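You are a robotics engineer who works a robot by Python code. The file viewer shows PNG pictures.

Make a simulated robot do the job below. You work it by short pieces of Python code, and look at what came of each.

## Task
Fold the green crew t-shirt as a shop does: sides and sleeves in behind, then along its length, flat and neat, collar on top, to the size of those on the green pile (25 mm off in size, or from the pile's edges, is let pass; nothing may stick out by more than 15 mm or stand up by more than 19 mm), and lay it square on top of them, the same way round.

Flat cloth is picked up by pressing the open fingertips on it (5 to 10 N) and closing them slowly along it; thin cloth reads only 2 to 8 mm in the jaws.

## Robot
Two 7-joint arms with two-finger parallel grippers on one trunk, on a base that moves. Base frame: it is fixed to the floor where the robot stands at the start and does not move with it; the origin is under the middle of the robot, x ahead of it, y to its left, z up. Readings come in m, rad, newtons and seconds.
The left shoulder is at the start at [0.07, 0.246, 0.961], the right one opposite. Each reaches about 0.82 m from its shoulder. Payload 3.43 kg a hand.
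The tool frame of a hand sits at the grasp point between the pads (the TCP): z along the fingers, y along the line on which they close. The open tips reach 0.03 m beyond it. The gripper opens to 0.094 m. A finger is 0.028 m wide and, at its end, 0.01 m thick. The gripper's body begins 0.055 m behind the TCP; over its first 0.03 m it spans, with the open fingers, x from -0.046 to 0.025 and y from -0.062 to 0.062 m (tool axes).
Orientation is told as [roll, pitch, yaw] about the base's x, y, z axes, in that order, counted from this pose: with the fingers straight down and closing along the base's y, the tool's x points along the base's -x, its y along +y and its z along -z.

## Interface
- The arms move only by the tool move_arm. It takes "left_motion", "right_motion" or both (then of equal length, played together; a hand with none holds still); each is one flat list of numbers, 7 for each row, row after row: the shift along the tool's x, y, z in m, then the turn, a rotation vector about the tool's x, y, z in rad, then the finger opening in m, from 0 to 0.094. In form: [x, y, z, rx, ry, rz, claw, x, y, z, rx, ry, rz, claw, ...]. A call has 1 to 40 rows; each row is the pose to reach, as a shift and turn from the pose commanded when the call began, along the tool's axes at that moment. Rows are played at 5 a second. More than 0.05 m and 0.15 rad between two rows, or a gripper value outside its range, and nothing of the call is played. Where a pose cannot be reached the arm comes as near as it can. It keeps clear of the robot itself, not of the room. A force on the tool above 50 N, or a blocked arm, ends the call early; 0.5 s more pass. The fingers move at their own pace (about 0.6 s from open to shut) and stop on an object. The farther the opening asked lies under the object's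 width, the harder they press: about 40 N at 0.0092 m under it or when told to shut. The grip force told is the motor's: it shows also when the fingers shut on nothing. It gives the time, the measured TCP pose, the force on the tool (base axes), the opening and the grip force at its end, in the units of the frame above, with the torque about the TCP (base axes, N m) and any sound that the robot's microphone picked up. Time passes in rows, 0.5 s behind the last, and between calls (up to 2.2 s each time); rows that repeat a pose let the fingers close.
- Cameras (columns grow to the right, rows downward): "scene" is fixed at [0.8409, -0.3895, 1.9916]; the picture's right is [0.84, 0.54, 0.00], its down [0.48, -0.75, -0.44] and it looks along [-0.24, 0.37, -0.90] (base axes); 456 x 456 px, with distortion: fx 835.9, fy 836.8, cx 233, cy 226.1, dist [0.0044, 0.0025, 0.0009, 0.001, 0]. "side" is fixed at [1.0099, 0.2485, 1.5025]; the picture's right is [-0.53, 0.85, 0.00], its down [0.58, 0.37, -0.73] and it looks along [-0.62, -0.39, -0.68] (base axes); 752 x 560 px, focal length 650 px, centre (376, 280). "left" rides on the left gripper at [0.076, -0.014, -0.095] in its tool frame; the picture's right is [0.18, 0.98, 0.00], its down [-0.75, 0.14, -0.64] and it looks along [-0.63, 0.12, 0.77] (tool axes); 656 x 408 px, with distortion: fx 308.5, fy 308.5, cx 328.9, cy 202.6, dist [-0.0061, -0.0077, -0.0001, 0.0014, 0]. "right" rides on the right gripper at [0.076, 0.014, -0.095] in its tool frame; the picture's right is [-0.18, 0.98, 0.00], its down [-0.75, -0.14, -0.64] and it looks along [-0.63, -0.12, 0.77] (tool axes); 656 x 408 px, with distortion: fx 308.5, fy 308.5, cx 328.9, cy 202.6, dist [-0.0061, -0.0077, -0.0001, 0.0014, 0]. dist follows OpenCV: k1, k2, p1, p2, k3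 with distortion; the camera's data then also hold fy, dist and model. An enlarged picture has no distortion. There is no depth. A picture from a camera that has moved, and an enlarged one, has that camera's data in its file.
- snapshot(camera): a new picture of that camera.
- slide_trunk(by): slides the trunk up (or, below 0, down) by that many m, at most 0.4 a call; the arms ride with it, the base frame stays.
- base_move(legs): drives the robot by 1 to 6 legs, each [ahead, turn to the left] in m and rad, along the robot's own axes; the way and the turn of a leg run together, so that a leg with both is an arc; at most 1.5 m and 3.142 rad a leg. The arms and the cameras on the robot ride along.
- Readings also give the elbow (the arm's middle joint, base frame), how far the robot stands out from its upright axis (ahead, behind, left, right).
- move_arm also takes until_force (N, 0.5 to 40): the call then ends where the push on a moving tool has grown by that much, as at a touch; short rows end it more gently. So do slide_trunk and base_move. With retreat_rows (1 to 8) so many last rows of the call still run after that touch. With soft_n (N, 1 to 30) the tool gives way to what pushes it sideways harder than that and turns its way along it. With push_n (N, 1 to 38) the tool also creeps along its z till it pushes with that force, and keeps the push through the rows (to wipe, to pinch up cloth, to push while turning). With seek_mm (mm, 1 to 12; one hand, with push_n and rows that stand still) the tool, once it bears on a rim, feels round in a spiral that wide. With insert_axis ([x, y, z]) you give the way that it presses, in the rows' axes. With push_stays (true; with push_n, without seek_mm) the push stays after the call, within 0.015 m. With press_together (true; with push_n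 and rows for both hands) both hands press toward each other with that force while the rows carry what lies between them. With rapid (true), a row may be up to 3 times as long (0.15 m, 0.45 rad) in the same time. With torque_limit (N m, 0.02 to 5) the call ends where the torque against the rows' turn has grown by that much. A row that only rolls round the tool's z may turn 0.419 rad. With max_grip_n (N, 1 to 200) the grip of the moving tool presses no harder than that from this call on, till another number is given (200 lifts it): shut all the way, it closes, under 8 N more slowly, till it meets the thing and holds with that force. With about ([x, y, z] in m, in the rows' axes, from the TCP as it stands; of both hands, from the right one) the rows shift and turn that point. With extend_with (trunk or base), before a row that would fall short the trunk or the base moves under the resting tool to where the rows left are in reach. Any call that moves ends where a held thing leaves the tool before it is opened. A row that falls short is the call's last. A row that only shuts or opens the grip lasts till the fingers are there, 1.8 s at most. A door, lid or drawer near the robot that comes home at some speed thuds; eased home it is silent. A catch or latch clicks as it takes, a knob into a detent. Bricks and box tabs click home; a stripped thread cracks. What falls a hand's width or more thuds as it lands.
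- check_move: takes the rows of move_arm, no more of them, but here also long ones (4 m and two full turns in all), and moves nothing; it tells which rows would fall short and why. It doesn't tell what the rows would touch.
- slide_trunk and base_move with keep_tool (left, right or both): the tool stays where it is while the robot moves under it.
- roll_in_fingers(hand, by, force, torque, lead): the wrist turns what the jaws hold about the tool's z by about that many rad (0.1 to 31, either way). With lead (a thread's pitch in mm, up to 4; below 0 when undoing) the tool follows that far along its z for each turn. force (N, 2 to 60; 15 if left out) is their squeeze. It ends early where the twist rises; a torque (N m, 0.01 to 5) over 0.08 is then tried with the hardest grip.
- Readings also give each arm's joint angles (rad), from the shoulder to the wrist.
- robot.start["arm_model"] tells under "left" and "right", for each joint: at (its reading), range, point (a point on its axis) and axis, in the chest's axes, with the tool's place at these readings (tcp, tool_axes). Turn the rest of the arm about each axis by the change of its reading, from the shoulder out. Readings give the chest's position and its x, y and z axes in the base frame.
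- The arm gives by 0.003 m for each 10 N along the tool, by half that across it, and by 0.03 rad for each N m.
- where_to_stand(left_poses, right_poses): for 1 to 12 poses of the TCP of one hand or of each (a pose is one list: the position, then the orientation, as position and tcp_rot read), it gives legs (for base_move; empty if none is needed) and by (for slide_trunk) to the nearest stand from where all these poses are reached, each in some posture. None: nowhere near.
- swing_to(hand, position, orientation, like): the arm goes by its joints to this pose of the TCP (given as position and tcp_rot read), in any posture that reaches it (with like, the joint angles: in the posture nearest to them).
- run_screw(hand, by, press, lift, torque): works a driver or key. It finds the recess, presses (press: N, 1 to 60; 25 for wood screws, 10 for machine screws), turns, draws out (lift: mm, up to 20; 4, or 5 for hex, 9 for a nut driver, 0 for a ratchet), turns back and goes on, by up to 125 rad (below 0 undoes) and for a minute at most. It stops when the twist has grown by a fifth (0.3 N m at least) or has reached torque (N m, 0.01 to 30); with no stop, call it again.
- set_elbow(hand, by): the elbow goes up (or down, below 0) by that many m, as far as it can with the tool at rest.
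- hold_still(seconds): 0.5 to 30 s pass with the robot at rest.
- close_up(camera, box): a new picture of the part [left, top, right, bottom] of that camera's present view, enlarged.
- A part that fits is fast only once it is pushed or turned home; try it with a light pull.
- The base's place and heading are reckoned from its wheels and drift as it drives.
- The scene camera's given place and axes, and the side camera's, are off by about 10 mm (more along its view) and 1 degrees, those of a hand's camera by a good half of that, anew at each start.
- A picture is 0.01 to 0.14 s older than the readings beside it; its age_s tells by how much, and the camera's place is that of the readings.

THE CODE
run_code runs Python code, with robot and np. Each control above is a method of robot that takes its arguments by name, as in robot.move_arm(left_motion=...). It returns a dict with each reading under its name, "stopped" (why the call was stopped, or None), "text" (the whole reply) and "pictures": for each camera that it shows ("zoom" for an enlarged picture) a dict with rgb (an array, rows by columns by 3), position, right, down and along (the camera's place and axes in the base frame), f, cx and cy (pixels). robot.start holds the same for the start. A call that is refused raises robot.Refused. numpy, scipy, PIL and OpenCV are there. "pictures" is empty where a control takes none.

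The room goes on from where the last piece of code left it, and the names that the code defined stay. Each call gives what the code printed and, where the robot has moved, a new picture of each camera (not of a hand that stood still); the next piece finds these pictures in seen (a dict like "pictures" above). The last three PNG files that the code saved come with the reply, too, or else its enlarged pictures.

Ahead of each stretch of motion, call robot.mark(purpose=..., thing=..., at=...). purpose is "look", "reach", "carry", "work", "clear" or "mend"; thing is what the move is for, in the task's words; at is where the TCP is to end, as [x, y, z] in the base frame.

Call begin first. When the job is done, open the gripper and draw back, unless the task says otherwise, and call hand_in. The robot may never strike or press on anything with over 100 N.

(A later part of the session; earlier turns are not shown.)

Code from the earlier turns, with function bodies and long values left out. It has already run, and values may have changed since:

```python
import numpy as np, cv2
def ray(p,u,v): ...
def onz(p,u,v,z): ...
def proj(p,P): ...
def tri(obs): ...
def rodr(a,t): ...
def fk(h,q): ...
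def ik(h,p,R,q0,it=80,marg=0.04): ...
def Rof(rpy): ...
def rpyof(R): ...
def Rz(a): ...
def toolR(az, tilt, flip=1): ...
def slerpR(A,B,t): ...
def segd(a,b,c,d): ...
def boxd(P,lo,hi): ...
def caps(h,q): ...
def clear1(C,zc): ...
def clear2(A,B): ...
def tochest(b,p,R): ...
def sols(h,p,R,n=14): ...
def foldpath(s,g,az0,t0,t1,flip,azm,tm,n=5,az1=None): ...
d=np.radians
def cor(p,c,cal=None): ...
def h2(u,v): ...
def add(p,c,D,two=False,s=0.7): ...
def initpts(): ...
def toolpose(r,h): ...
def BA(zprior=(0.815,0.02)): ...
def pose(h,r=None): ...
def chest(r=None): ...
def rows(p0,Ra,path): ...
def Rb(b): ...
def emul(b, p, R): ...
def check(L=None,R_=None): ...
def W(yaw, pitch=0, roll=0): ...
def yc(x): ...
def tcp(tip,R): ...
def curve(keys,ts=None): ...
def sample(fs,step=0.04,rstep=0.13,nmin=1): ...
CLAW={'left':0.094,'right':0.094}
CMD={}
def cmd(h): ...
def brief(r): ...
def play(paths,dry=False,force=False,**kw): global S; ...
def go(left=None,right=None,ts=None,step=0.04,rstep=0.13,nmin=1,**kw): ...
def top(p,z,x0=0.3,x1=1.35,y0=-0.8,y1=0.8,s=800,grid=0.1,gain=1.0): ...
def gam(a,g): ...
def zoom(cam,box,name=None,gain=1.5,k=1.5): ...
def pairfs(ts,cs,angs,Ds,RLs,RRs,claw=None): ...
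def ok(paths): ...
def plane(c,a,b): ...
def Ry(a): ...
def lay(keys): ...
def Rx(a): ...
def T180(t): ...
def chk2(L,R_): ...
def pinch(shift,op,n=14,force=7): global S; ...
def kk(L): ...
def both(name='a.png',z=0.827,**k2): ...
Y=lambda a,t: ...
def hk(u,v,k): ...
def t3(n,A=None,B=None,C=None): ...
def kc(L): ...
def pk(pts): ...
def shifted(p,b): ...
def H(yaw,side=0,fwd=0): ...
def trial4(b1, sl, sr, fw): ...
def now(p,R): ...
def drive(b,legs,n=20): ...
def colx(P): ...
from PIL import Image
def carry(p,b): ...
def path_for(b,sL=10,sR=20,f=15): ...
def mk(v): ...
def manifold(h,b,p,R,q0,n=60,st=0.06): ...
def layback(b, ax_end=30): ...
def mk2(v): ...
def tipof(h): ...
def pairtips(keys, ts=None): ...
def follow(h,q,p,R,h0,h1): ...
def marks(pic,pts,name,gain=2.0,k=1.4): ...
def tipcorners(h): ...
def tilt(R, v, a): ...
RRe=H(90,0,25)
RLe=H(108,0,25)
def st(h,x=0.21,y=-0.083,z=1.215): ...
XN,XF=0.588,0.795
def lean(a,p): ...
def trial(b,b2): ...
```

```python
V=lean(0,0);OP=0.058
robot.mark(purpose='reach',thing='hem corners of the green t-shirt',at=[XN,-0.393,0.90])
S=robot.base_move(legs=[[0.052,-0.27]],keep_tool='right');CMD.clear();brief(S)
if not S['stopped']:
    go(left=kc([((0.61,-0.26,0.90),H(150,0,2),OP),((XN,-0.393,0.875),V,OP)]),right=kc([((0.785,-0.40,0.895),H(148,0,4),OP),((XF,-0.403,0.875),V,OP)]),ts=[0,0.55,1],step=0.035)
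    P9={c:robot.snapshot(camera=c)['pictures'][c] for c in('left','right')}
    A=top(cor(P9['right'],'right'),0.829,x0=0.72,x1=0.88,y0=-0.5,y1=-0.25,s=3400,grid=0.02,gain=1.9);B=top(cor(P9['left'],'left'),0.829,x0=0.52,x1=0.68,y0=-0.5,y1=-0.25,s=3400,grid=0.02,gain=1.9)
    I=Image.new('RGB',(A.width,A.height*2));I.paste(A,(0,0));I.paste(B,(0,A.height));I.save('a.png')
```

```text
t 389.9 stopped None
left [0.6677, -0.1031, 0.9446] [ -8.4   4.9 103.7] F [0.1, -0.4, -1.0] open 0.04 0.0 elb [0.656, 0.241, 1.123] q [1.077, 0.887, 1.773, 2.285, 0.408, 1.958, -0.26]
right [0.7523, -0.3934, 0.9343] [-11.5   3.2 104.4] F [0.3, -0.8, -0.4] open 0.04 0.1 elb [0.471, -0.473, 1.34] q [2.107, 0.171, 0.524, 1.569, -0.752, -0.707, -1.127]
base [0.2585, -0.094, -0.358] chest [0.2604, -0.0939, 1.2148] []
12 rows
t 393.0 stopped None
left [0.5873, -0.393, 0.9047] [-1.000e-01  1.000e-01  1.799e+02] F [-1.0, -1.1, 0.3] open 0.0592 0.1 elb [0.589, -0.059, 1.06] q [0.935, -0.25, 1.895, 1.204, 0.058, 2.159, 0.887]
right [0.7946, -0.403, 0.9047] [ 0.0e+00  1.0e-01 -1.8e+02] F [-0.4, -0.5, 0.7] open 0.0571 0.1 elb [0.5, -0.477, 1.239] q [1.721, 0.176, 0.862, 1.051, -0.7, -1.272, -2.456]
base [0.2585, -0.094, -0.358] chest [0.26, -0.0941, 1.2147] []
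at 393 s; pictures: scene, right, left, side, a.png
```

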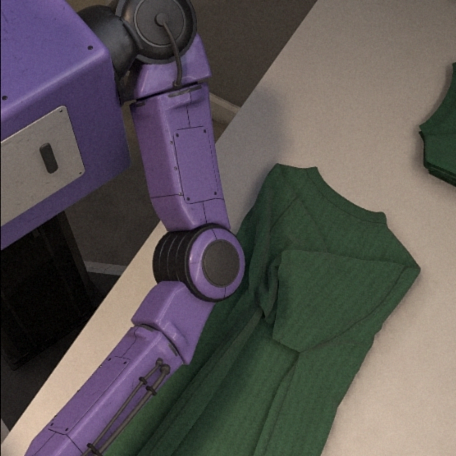

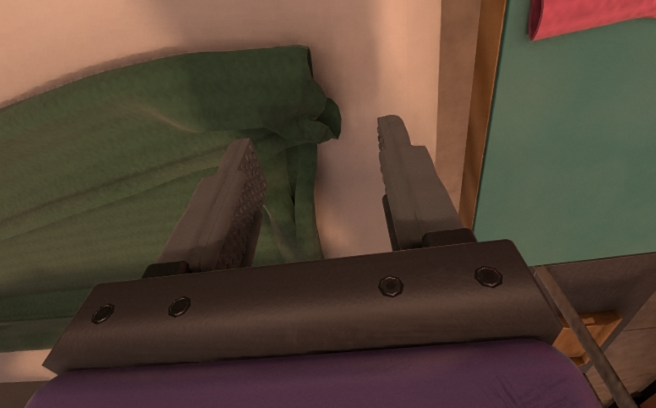

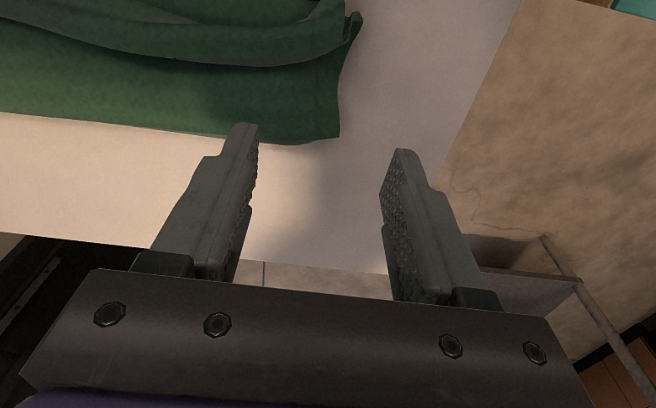

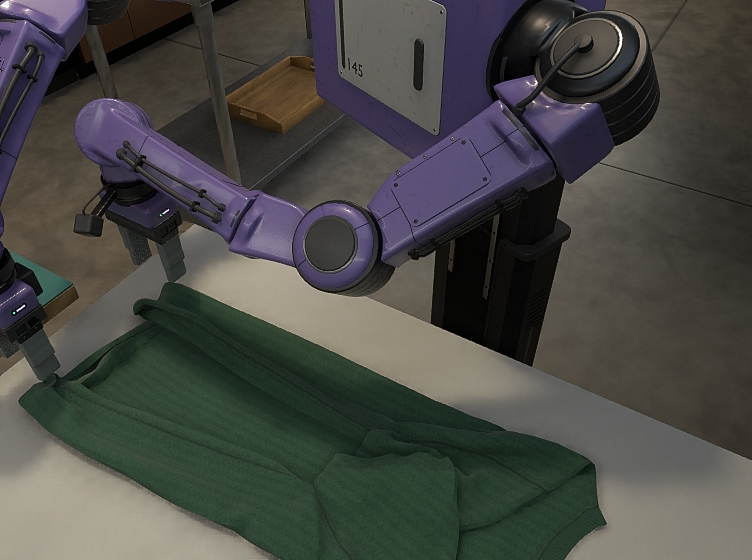

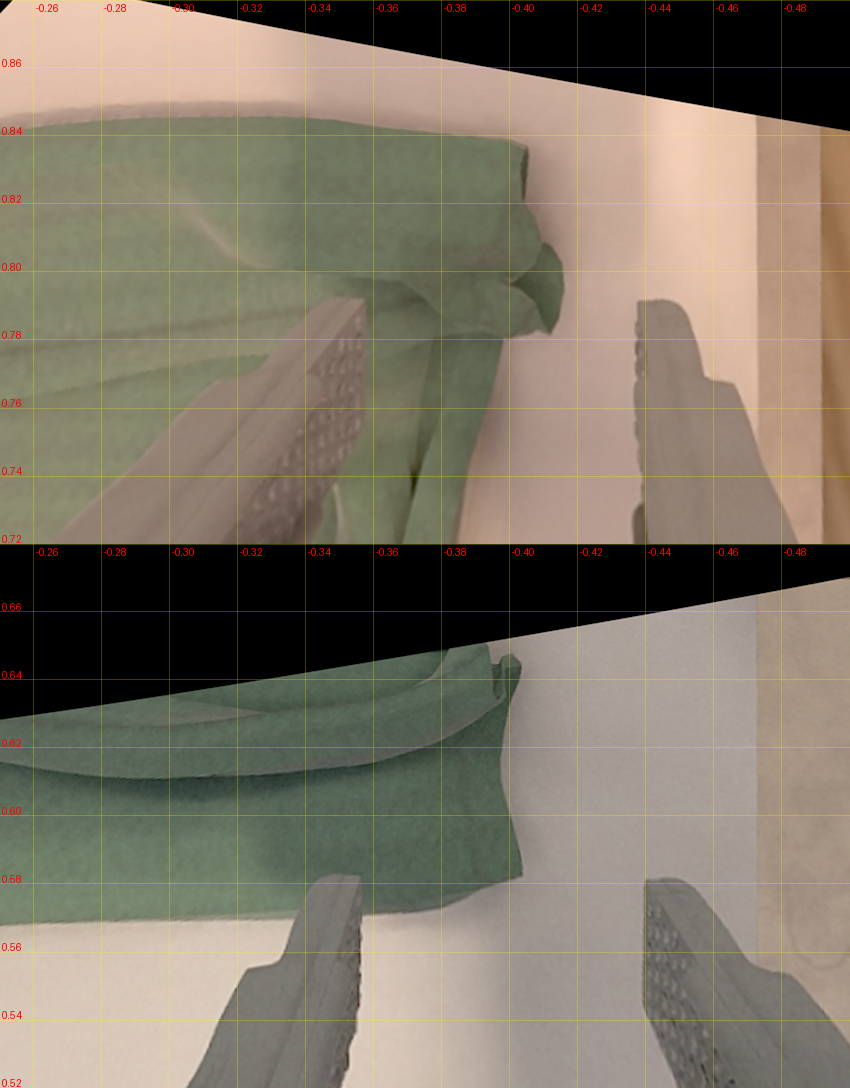

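```python
XN,XF=0.590,0.798
robot.mark(purpose='reach',thing='hem corners of the green t-shirt',at=[XN,-0.395,0.852])
r=go(left=kc([((XN,-0.395,0.85),V,OP),((XN,-0.395,0.828),V,OP)]),right=kc([((XF,-0.401,0.85),V,OP),((XF,-0.401,0.829),V,OP)]),step=0.016)
if r:
    play({h:[(*cmd(h),OP)]*4 for h in('left','right')},push_n=7)
    robot.mark(purpose='work',thing='hem of the green t-shirt',at=[XN,-0.373,0.853])
    pinch({'left':(0,0.022,0),'right':(0,0.022,0)},OP,n=9,force=7)
    zoom('right',[200,50,440,200],'a.png',2,1.3);zoom('left',[200,70,440,220],'b.png',2,1.3);zoom('side',[0,230,240,450],'c.png',1.9,1.2)
```

```text
3 rows
t 395.0 stopped None
left [0.5895, -0.3949, 0.8589] [ -0.2   0.2 179.8] F [-0.4, -0.8, 3.5] open 0.0592 0.0 elb [0.573, -0.06, 1.045] q [0.86, -0.274, 1.89, 1.103, 0.049, 2.028, 0.901]
right [0.7978, -0.4002, 0.859] [ 0.0e+00  1.0e-01 -1.8e+02] F [-1.3, -0.6, 2.3] open 0.0571 0.0 elb [0.507, -0.462, 1.206] q [1.607, 0.119, 0.845, 0.93, -0.719, -1.22, -2.51]
base [0.2585, -0.094, -0.358] chest [0.2596, -0.0939, 1.2147] []
4 rows
t 396.0 stopped None
left [0.5893, -0.3949, 0.8573] [ -0.2   0.3 179.7] F [0.6, -0.4, 5.6] open 0.0592 0.1 elb [0.572, -0.06, 1.044] q [0.857, -0.274, 1.888, 1.098, 0.047, 2.023, 0.901]
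right [0.7979, -0.4003, 0.8567] [-1.0e-01  2.0e-01  1.8e+02] F [-1.3, -0.9, 4.2] open 0.0571 0.2 elb [0.508, -0.462, 1.204] q [1.6, 0.117, 0.845, 0.922, -0.719, -1.215, -2.515]
base [0.2585, -0.094, -0.358] chest [0.2593, -0.0936, 1.2148] []
t 403.1 stopped None
left [0.5889, -0.374, 0.8573] [1.000e-01 0.000e+00 1.799e+02] F [-0.6, -3.0, 7.3] open 0.0072 4.3 elb [0.584, -0.039, 1.035] q [0.84, -0.185, 1.874, 1.23, 0.051, 2.058, 0.916]
right [0.7979, -0.3791, 0.8561] [ -0.2   0.2 179.8] F [-0.3, -1.1, 6.4] open 0.0049 34.0 elb [0.512, -0.452, 1.205] q [1.606, 0.079, 0.836, 0.929, -0.714, -1.208, -2.477]
base [0.2585, -0.094, -0.358] chest [0.2587, -0.0937, 1.2147] []
at 403 s; pictures: scene, right, left, side, a.png, b.png, c.png
```

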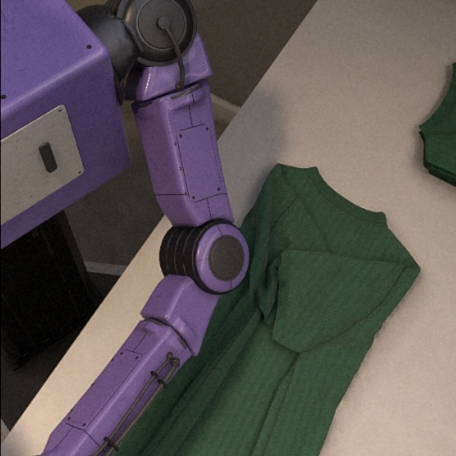

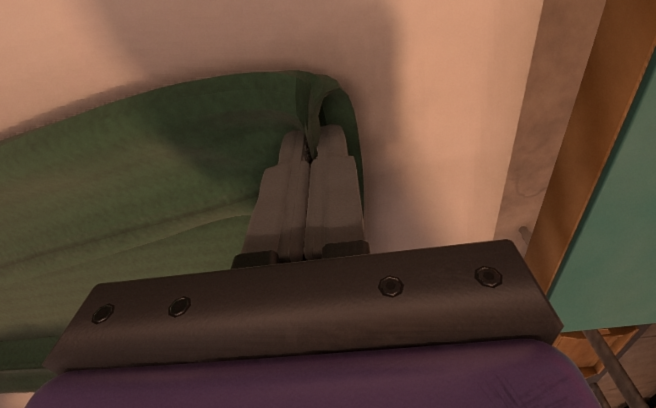

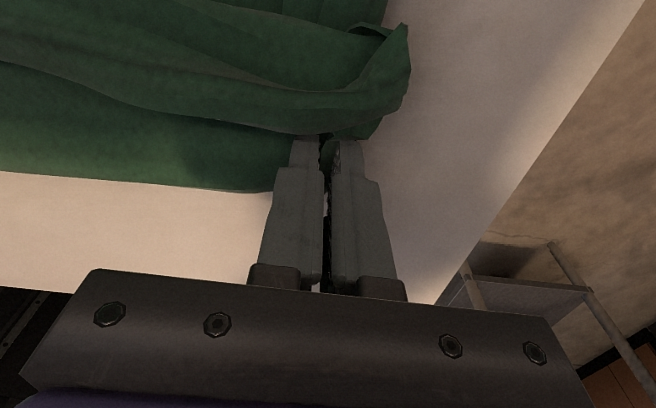

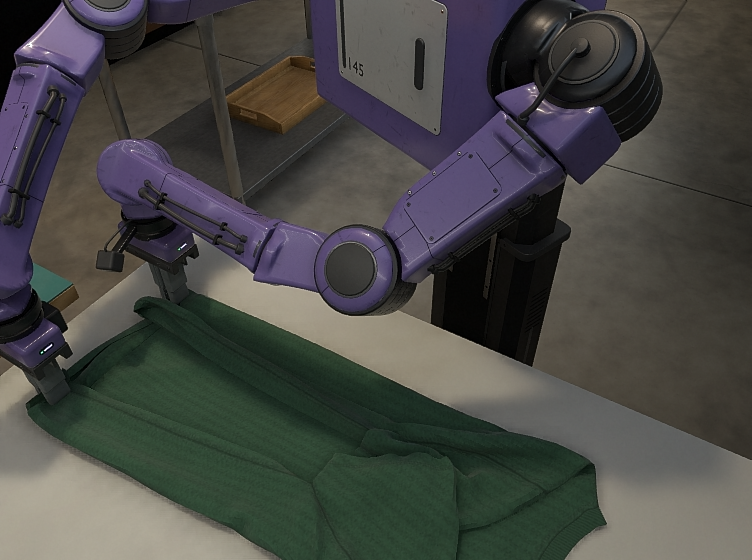

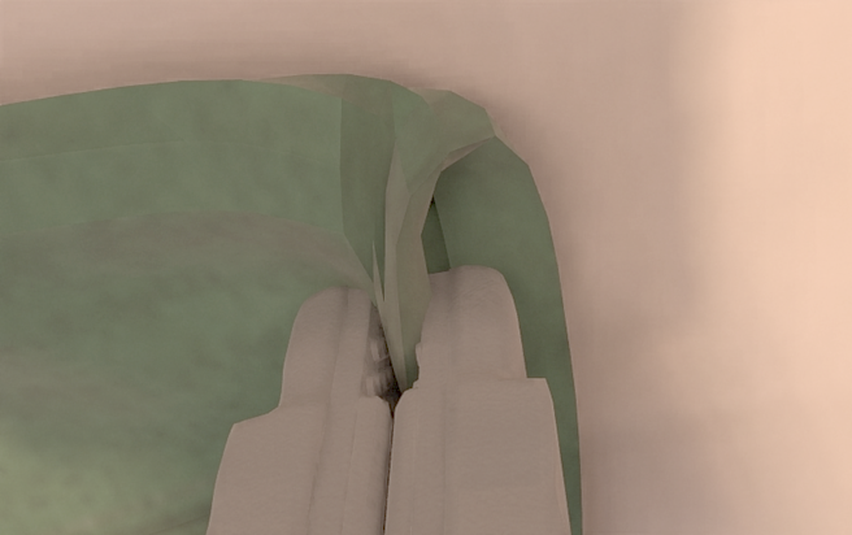

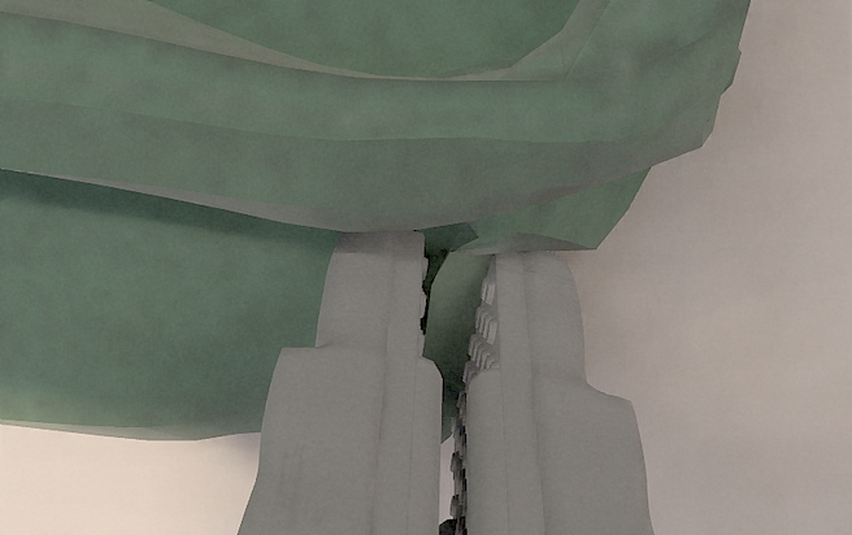

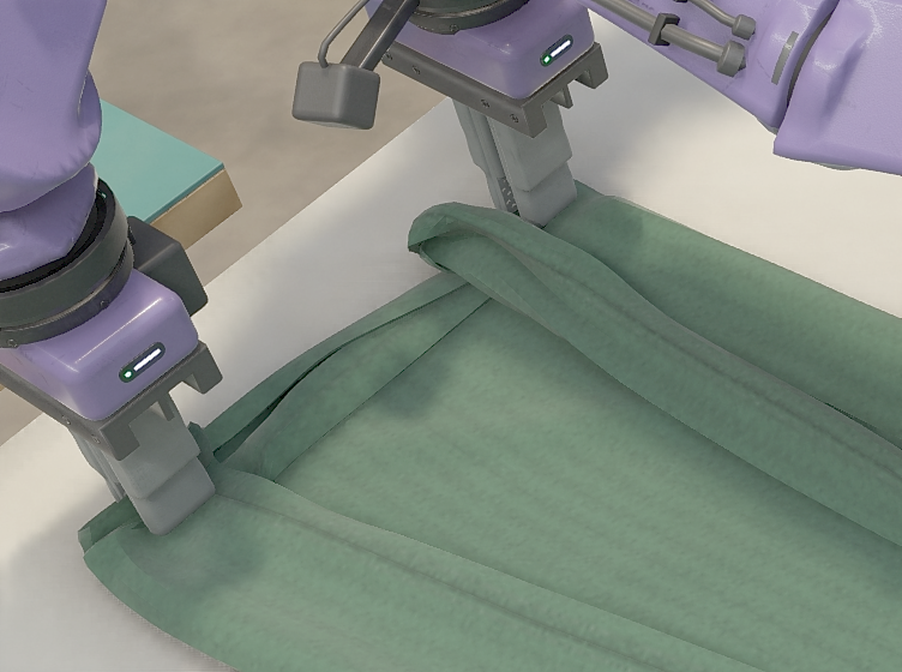

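```python
def scoop(inner,dirv,R,a,ops,zin,zt=0.8195):
    dirv=np.array(dirv,float);out=[]
    for o in ops:
        c=np.array([*inner,0.])-dirv*(o/2*np.cos(d(a)))
        c[2]=max(zt+(o/2+0.01)*np.sin(d(a)),zin-o/2*np.sin(d(a)))
        out.append((tcp(c,R),R,float(o)))
    return out
Rs=lean(10,0)
robot.mark(purpose='mend',thing='far hem corner of the green t-shirt',at=[float(v) for v in tcp((XF,-0.372,0.825),Rs)])
r=go(right=kc([((XF,-0.385,0.832),lean(3,0),0.025),((XF,-0.397,0.838),lean(8,0),0.054),((XF,-0.3985,0.834),Rs,0.058),((XF,-0.3985,0.8265),Rs,0.058)]),step=0.008)
if r:
    play({'right':scoop((XF,-0.370),(0,1,0),Rs,10,[0.049,0.04,0.031,0.022,0.013,0.0,0.0],0.8245)})
    zoom('right',[200,50,440,200],'a.png',2,1.3);zoom('side',[0,300,140,450],'c.png',1.9,1.2)
```

```text
6 rows
t 404.9 stopped None
left [0.5887, -0.3732, 0.8573] [1.000e-01 0.000e+00 1.799e+02] F [0.2, -2.2, 7.0] open 0.0072 4.6 elb [0.584, -0.038, 1.035] q [0.84, -0.183, 1.874, 1.232, 0.051, 2.058, 0.916]
right [0.7978, -0.4017, 0.8564] [  -9.4    0.  -179.7] F [-3.6, 2.1, 6.5] open 0.0586 0.0 elb [0.5, -0.476, 1.19] q [1.545, 0.176, 0.934, 0.864, -0.609, -1.237, -2.667]
base [0.2585, -0.094, -0.358] chest [0.2583, -0.0932, 1.2147] []
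7 rows
t 406.6 stopped None
left [0.5888, -0.3733, 0.8573] [  0.    0.  179.9] F [0.1, -1.9, 6.7] open 0.0072 4.7 elb [0.584, -0.038, 1.035] q [0.84, -0.183, 1.874, 1.232, 0.051, 2.059, 0.916]
right [0.7978, -0.3761, 0.8541] [ -9.8   0.3 180. ] F [-0.6, -2.2, 8.9] open 0.0067 14.2 elb [0.504, -0.468, 1.192] q [1.553, 0.147, 0.922, 0.899, -0.62, -1.197, -2.621]
base [0.2585, -0.094, -0.358] chest [0.2585, -0.0936, 1.2147] []
at 407 s; pictures: scene, right, side, a.png, c.png
```

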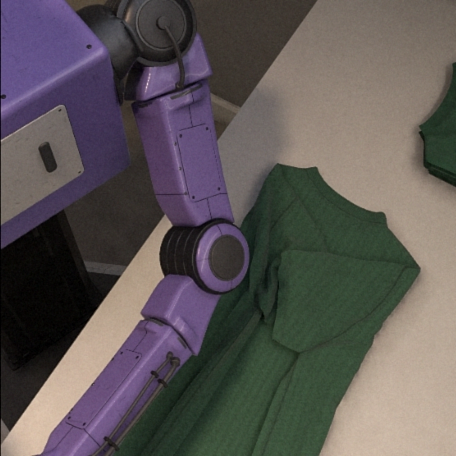

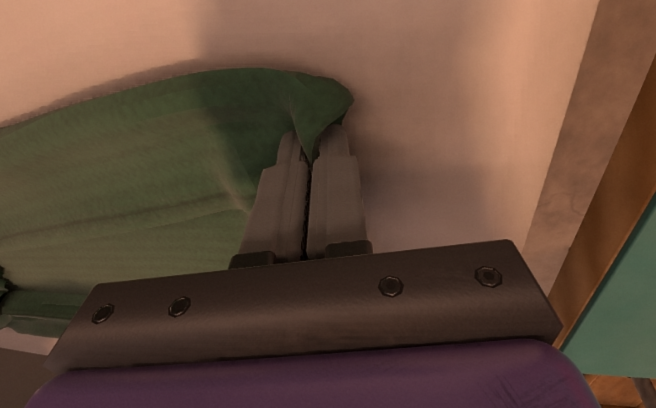

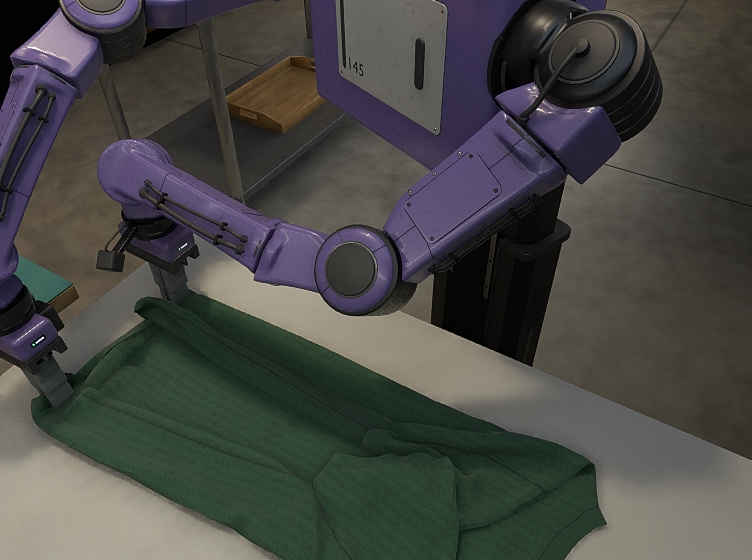

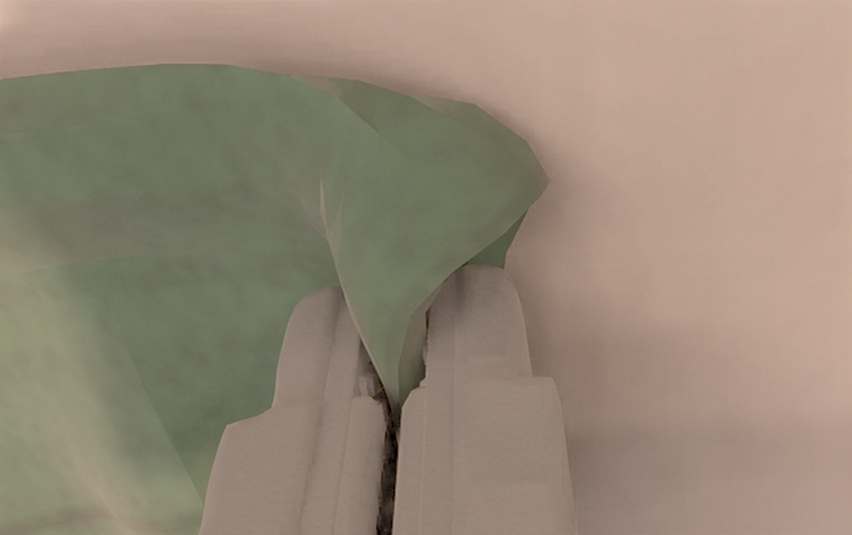

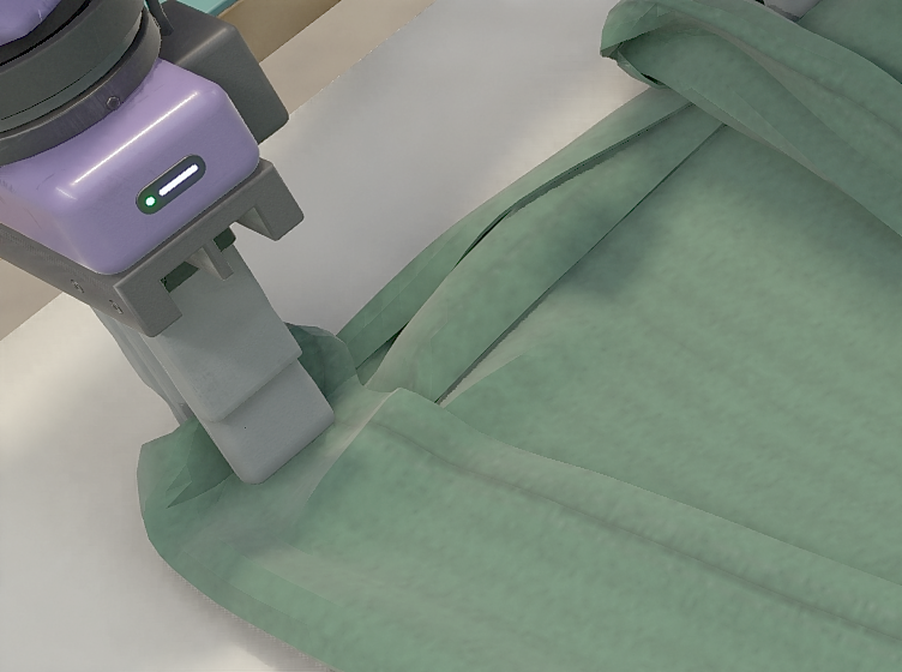

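```python
from scipy.optimize import fsolve
def legs_to(b0,b1,s1=0.03,s3=0.11):
    def f(v):
        e=drive(b0,[[s1,v[0]],[v[1],0],[s3,v[2]]])[-1];return e-np.array(b1)
    v=fsolve(f,[0.3,0.14,-0.5]);return [[s1,float(v[0])],[float(v[1]),0.0],[s3,float(v[2])]]
print('old',colx(drive((0.21,-0.084,0.46),[[0.03,0.347],[0.143,0],[0.11,-0.493]])))
for s3 in(0.11,0.08,0.13):
    lg=legs_to((0.259,-0.094,d(32)),(0.425,0.095,d(18)),s3=s3);P=drive((0.259,-0.094,d(32)),lg);print(np.round(lg,3).tolist(),colx(P),np.round(P[39],3))
def arc1():
    return dict(left=kk([((0.588,-0.362,0.85),lean(0,0)),((0.583,-0.23,0.975),lean(0,-1)),((0.577,-0.085,1.09),lean(3,-5))]),
                right=kk([((0.797,-0.362,0.85),lean(8,0)),((0.792,-0.235,0.972),lean(5,2)),((0.786,-0.10,1.08),lean(3,6))]))
go(**arc1(),ts=[0,0.08,0.55,1],step=0.028,dry=True)
b=(0.259,-0.094,-0.358,1.215);b2=(0.259,-0.094,d(32),1.215);b3=(0.342,0.025,d(57),1.215)
L=[(b,(0.583,-0.23,0.975),lean(0,-1)),(b,(0.577,-0.085,1.09),lean(3,-5)),(b2,(0.577,-0.085,1.09),lean(3,-5)),(b2,(0.572,0.05,1.0),lean(0,-3)),(b2,(0.567,0.2,0.86),lean(-8,0)),(b3,(0.567,0.2,0.86),lean(-8,0)),(b3,(0.567,0.235,0.83),lean(-18,0))]
R_=[(b,(0.792,-0.235,0.972),lean(5,2)),(b,(0.786,-0.10,1.08),lean(3,6)),(b2,(0.786,-0.10,1.08),lean(3,6)),(b2,(0.781,0.025,0.995),lean(0,4)),(b2,(0.777,0.162,0.86),lean(-4,0)),(b3,(0.777,0.162,0.86),lean(-4,0)),(b3,(0.777,0.2,0.83),lean(-18,0))]
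print(chk2(L,R_))
L2=[e for e in L if e[0] is not b3]+[(b2,(0.567,0.235,0.83),lean(-18,0))];R2_=[e for e in R_ if e[0] is not b3]+[(b2,(0.777,0.2,0.83),lean(-18,0))]
print(chk2(L2,R2_))
```

```text
old 0.4100726474062154
[[0.03, 0.47], [0.118, 0.0], [0.11, -0.714]] 0.41156235722084705 [0.341 0.028 1.028]
[[0.03, 0.418], [0.146, 0.0], [0.08, -0.662]] 0.4266257016383023 [0.362 0.048 0.977]
[[0.03, 0.508], [0.099, 0.0], [0.13, -0.753]] 0.4098939585905591 [0.327 0.014 1.067]
16 rows: every row is in reach
every row is in reach
right hand would fall short: row 6 (row 6: joint 2 at its end (1 is at the shoulder); short by 0.017 m and 0.07 rad; the last pose is in reach with the trunk moved by -0.15 m; with extend_with the robot looks for a place from which the rows are in reach)
at 407 s; pictures: scene, side
```

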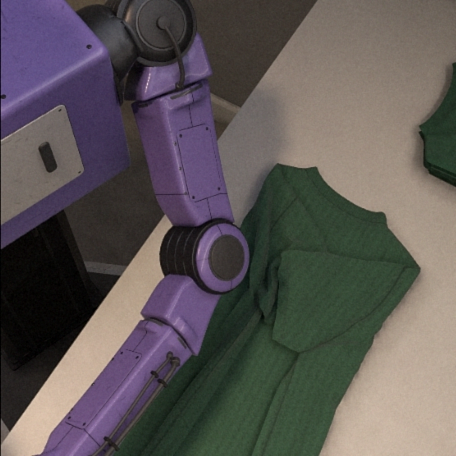

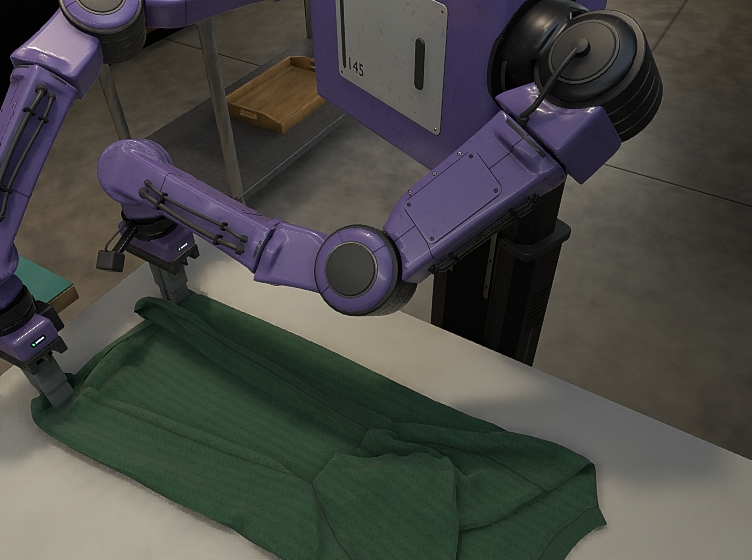

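```python
CLAW['left']=0;CLAW['right']=0
def follow2(h,q,p,R,P):
    for x,y,t in P:
        pc,Rc=tochest((x,y,t,1.215),p,R);q,e=ik(h,pc,Rc,q,60,0.02)
        if e>1e-3: return (round(x,3),round(y,3),round(t,2)),np.round(q,2)
    return 'ok',np.round(q,2)
robot.mark(purpose='work',thing='hem of the green t-shirt',at=[0.577,-0.085,1.12])
r=go(**arc1(),ts=[0,0.08,0.55,1],step=0.028)
if r and not r['stopped']:
    P=drive((0.259,-0.094,-0.358),[[0,0.917]],30)
    F=[follow2(h,np.array(S[h+'_joint angles']),*pose(h),P) for h in('left','right')];print(F)
    if all(f[0]=='ok' for f in F) and S['left_opening' if 'left_opening' in S else 'stopped'] is not False:
        S=robot.base_move(legs=[[0,0.917]],keep_tool='both');CMD.clear();brief(S)
```

```text
16 rows
t 410.5 stopped None
left [0.5801, -0.086, 1.117] [  -3.    -4.9 -179.5] F [-0.7, -0.3, -0.9] open 0.0029 34.4 elb [0.686, 0.208, 1.194] q [1.417, 0.784, 2.037, 2.372, 0.904, 2.461, 1.035]
right [0.7832, -0.1004, 1.1046] [  -3.     5.9 -179.9] F [-1.0, -0.4, -1.0] open 0.0064 13.9 elb [0.503, -0.319, 1.334] q [2.087, -0.337, 1.087, 0.96, -0.372, -1.517, -1.957]
base [0.2585, -0.094, -0.358] chest [0.2602, -0.0942, 1.215] []
[('ok', array([ 1.67, -0.25,  1.76,  1.56,  0.91,  2.28,  0.47])), ('ok', array([ 2.86,  0.84,  0.33,  2.12, -0.69, -1.32, -1.53]))]
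t 418.7 stopped None
left [0.58, -0.0914, 1.1172] [ -3.   -4.8 179.5] F [-0.2, -0.7, 0.0] open 0.0029 35.1 elb [0.477, 0.208, 1.248] q [1.67, -0.251, 1.763, 1.567, 0.908, 2.279, 0.468]
right [0.783, -0.109, 1.105] [ -2.9   5.8 179.1] F [0.7, 0.0, -1.2] open 0.0064 13.6 elb [0.628, -0.408, 1.396] q [2.855, 0.859, 0.337, 2.121, -0.695, -1.335, -1.508]
base [0.2592, -0.0914, 0.542] chest [0.2604, -0.0942, 1.2153] []
at 419 s; pictures: scene, right, left, side
```

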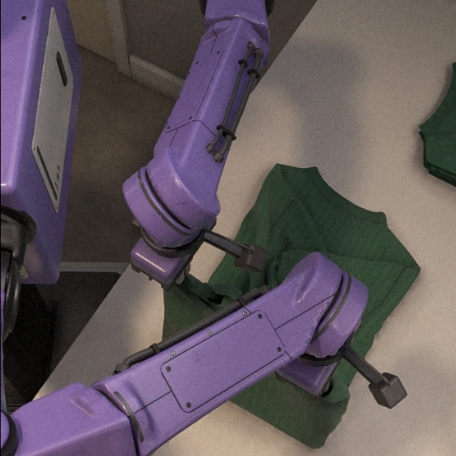

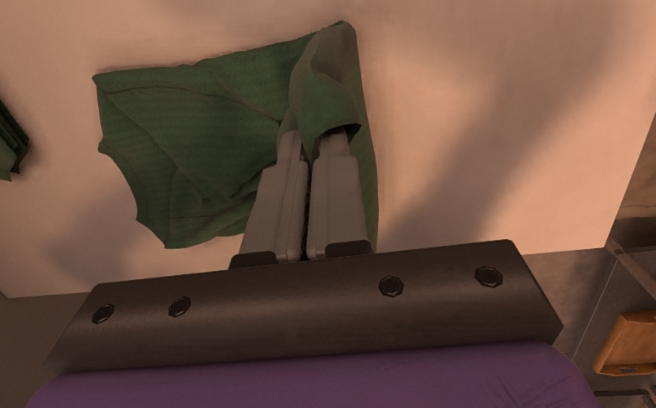

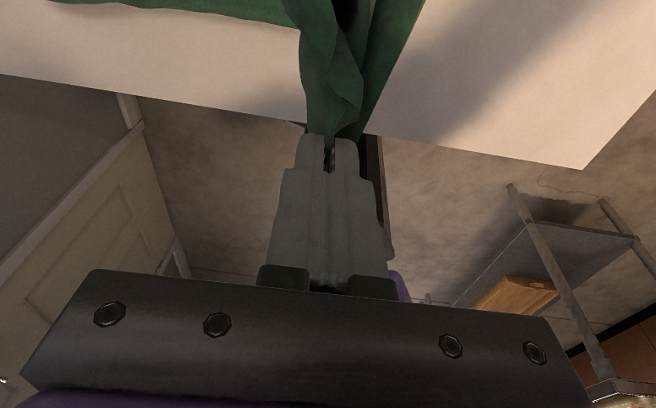

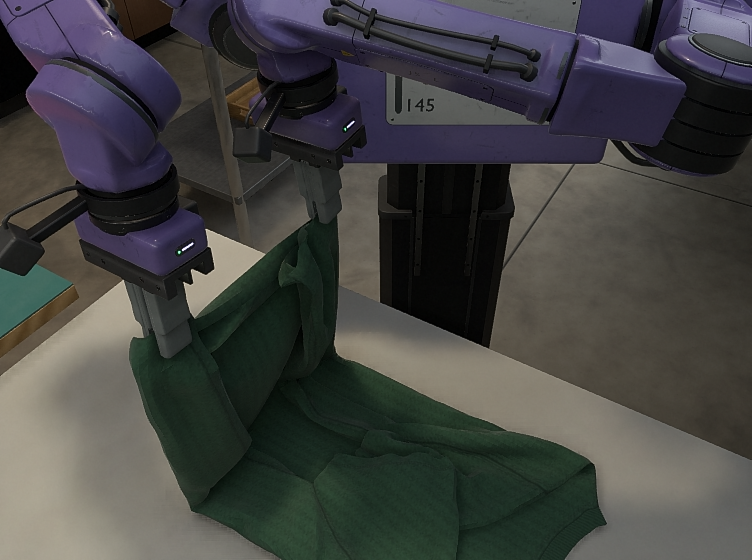

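```python
zoom('side',[230,170,390,400],'a.png',2.2,1.7);zoom('side',[100,280,300,540],'b.png',2.2,1.6);zoom('scene',[130,220,290,380],'c.png',2.2,2)
```

```text
at 419 s; pictures: a.png, b.png, c.png
```

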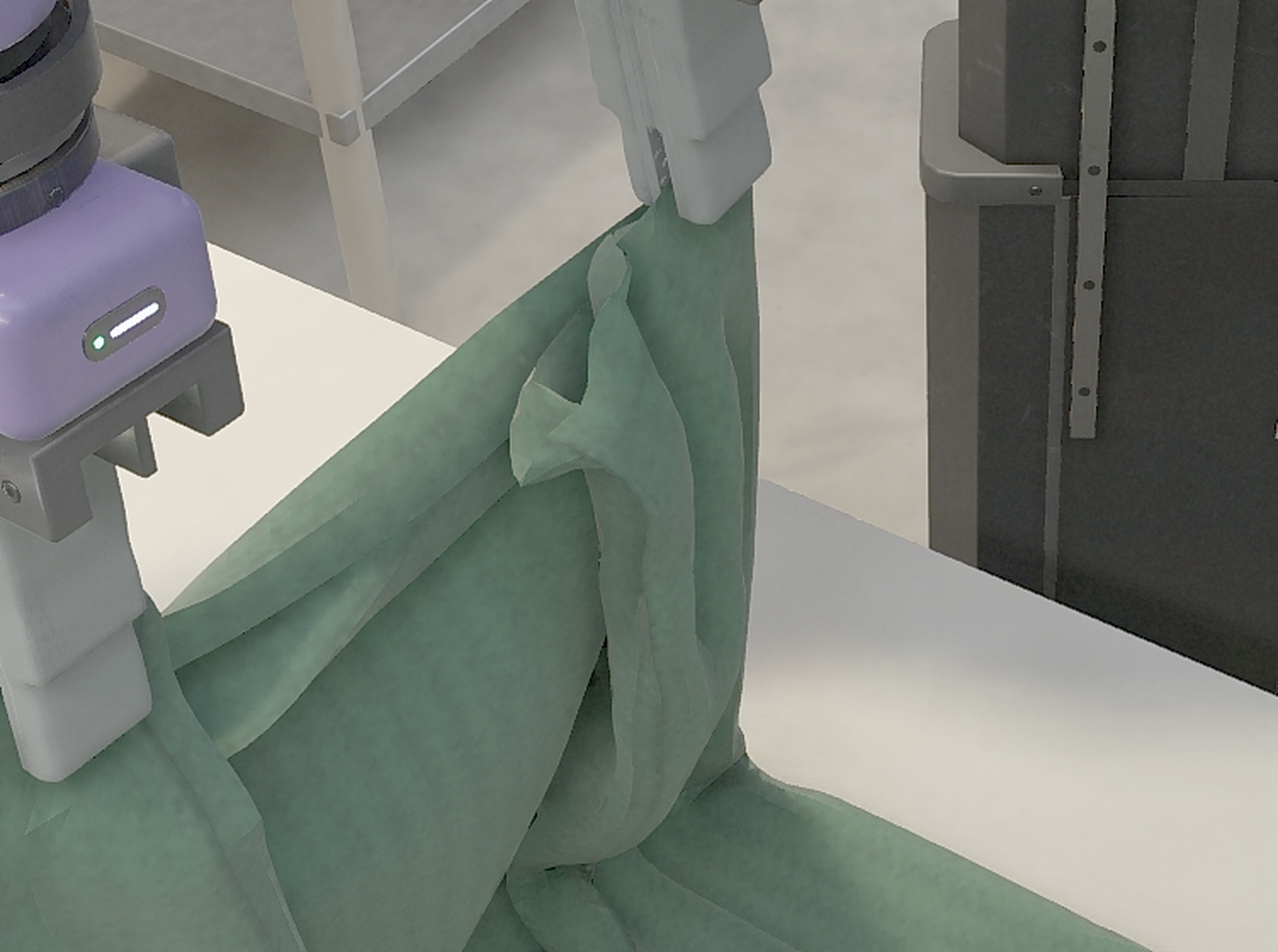

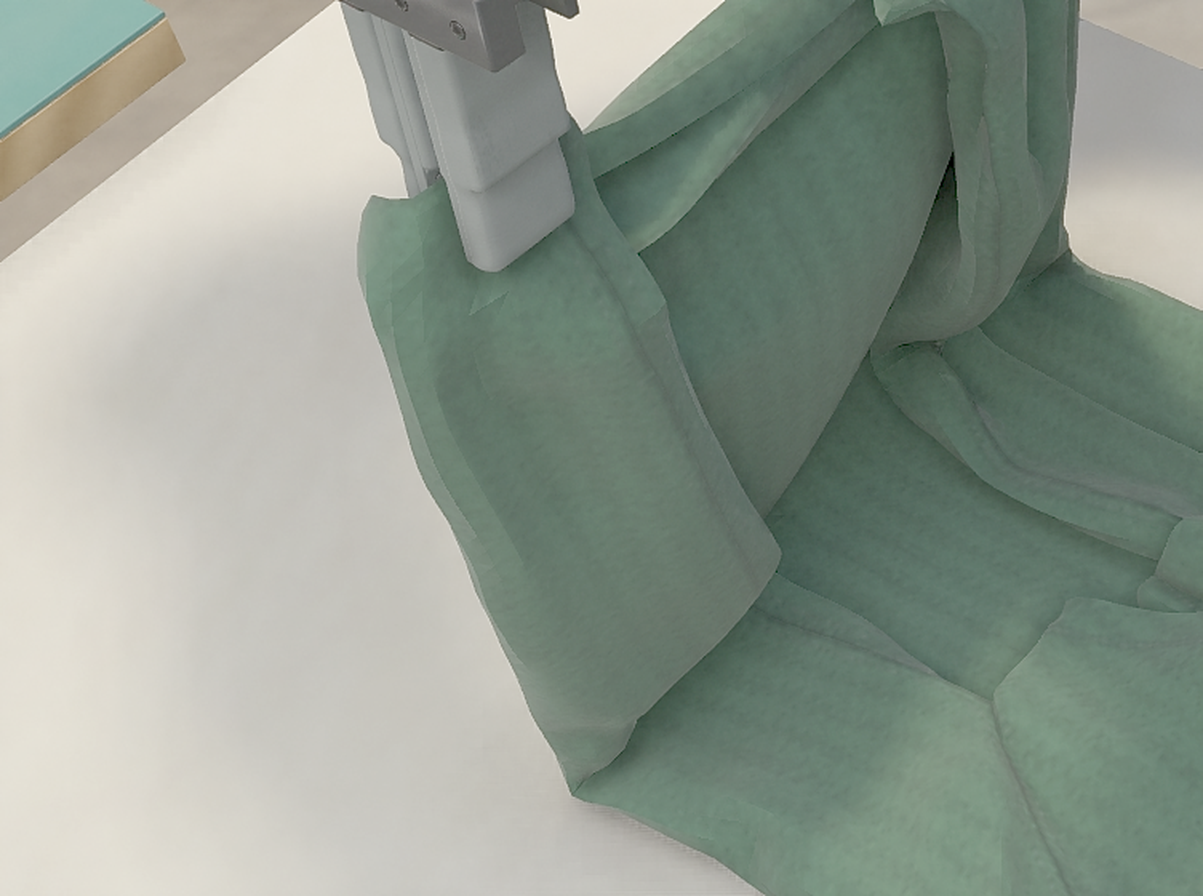

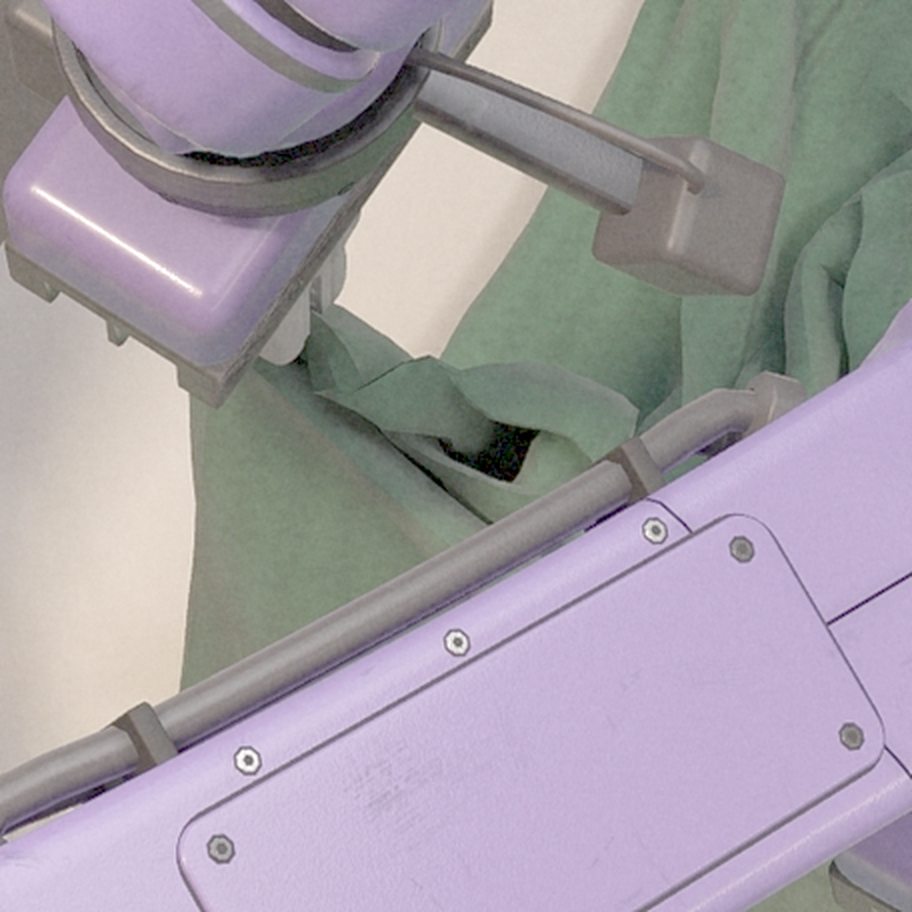

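```python
robot.mark(purpose='work',thing='hem of the green t-shirt',at=[0.549,0.225,0.885])
r=go(left=kk([((0.562,0.055,1.005),lean(0,-4)),((0.552,0.165,0.908),lean(-4,-2)),((0.549,0.222,0.856),lean(-8,0))]),
     right=kk([((0.781,0.02,0.992),lean(0,4)),((0.778,0.115,0.905),lean(-2,2)),((0.777,0.158,0.858),lean(-4,0))]),ts=[0,0.45,0.82,1],step=0.026)
if r: both('t0.png',0.83,x0=0.48,x1=0.88,y0=-0.2,y1=0.36,s=1800)
```

```text
17 rows
t 423.1 stopped None
left [0.5493, 0.2262, 0.8854] [  7.8   0.  179.7] F [1.0, -1.9, 0.8] open 0.0029 35.4 elb [0.264, 0.421, 1.127] q [1.145, 0.824, 1.623, 1.969, 0.826, 1.634, 0.105]
right [0.7762, 0.1605, 0.8877] [ 4.1e+00 -1.0e-01  1.8e+02] F [-0.4, -1.0, -0.2] open 0.0064 13.3 elb [0.681, -0.098, 1.249] q [1.765, -0.023, 0.703, 1.059, -0.546, -1.229, -1.482]
base [0.2592, -0.0914, 0.542] chest [0.2602, -0.094, 1.2156] []
at 423 s; pictures: scene, right, left, side, t0.png
```

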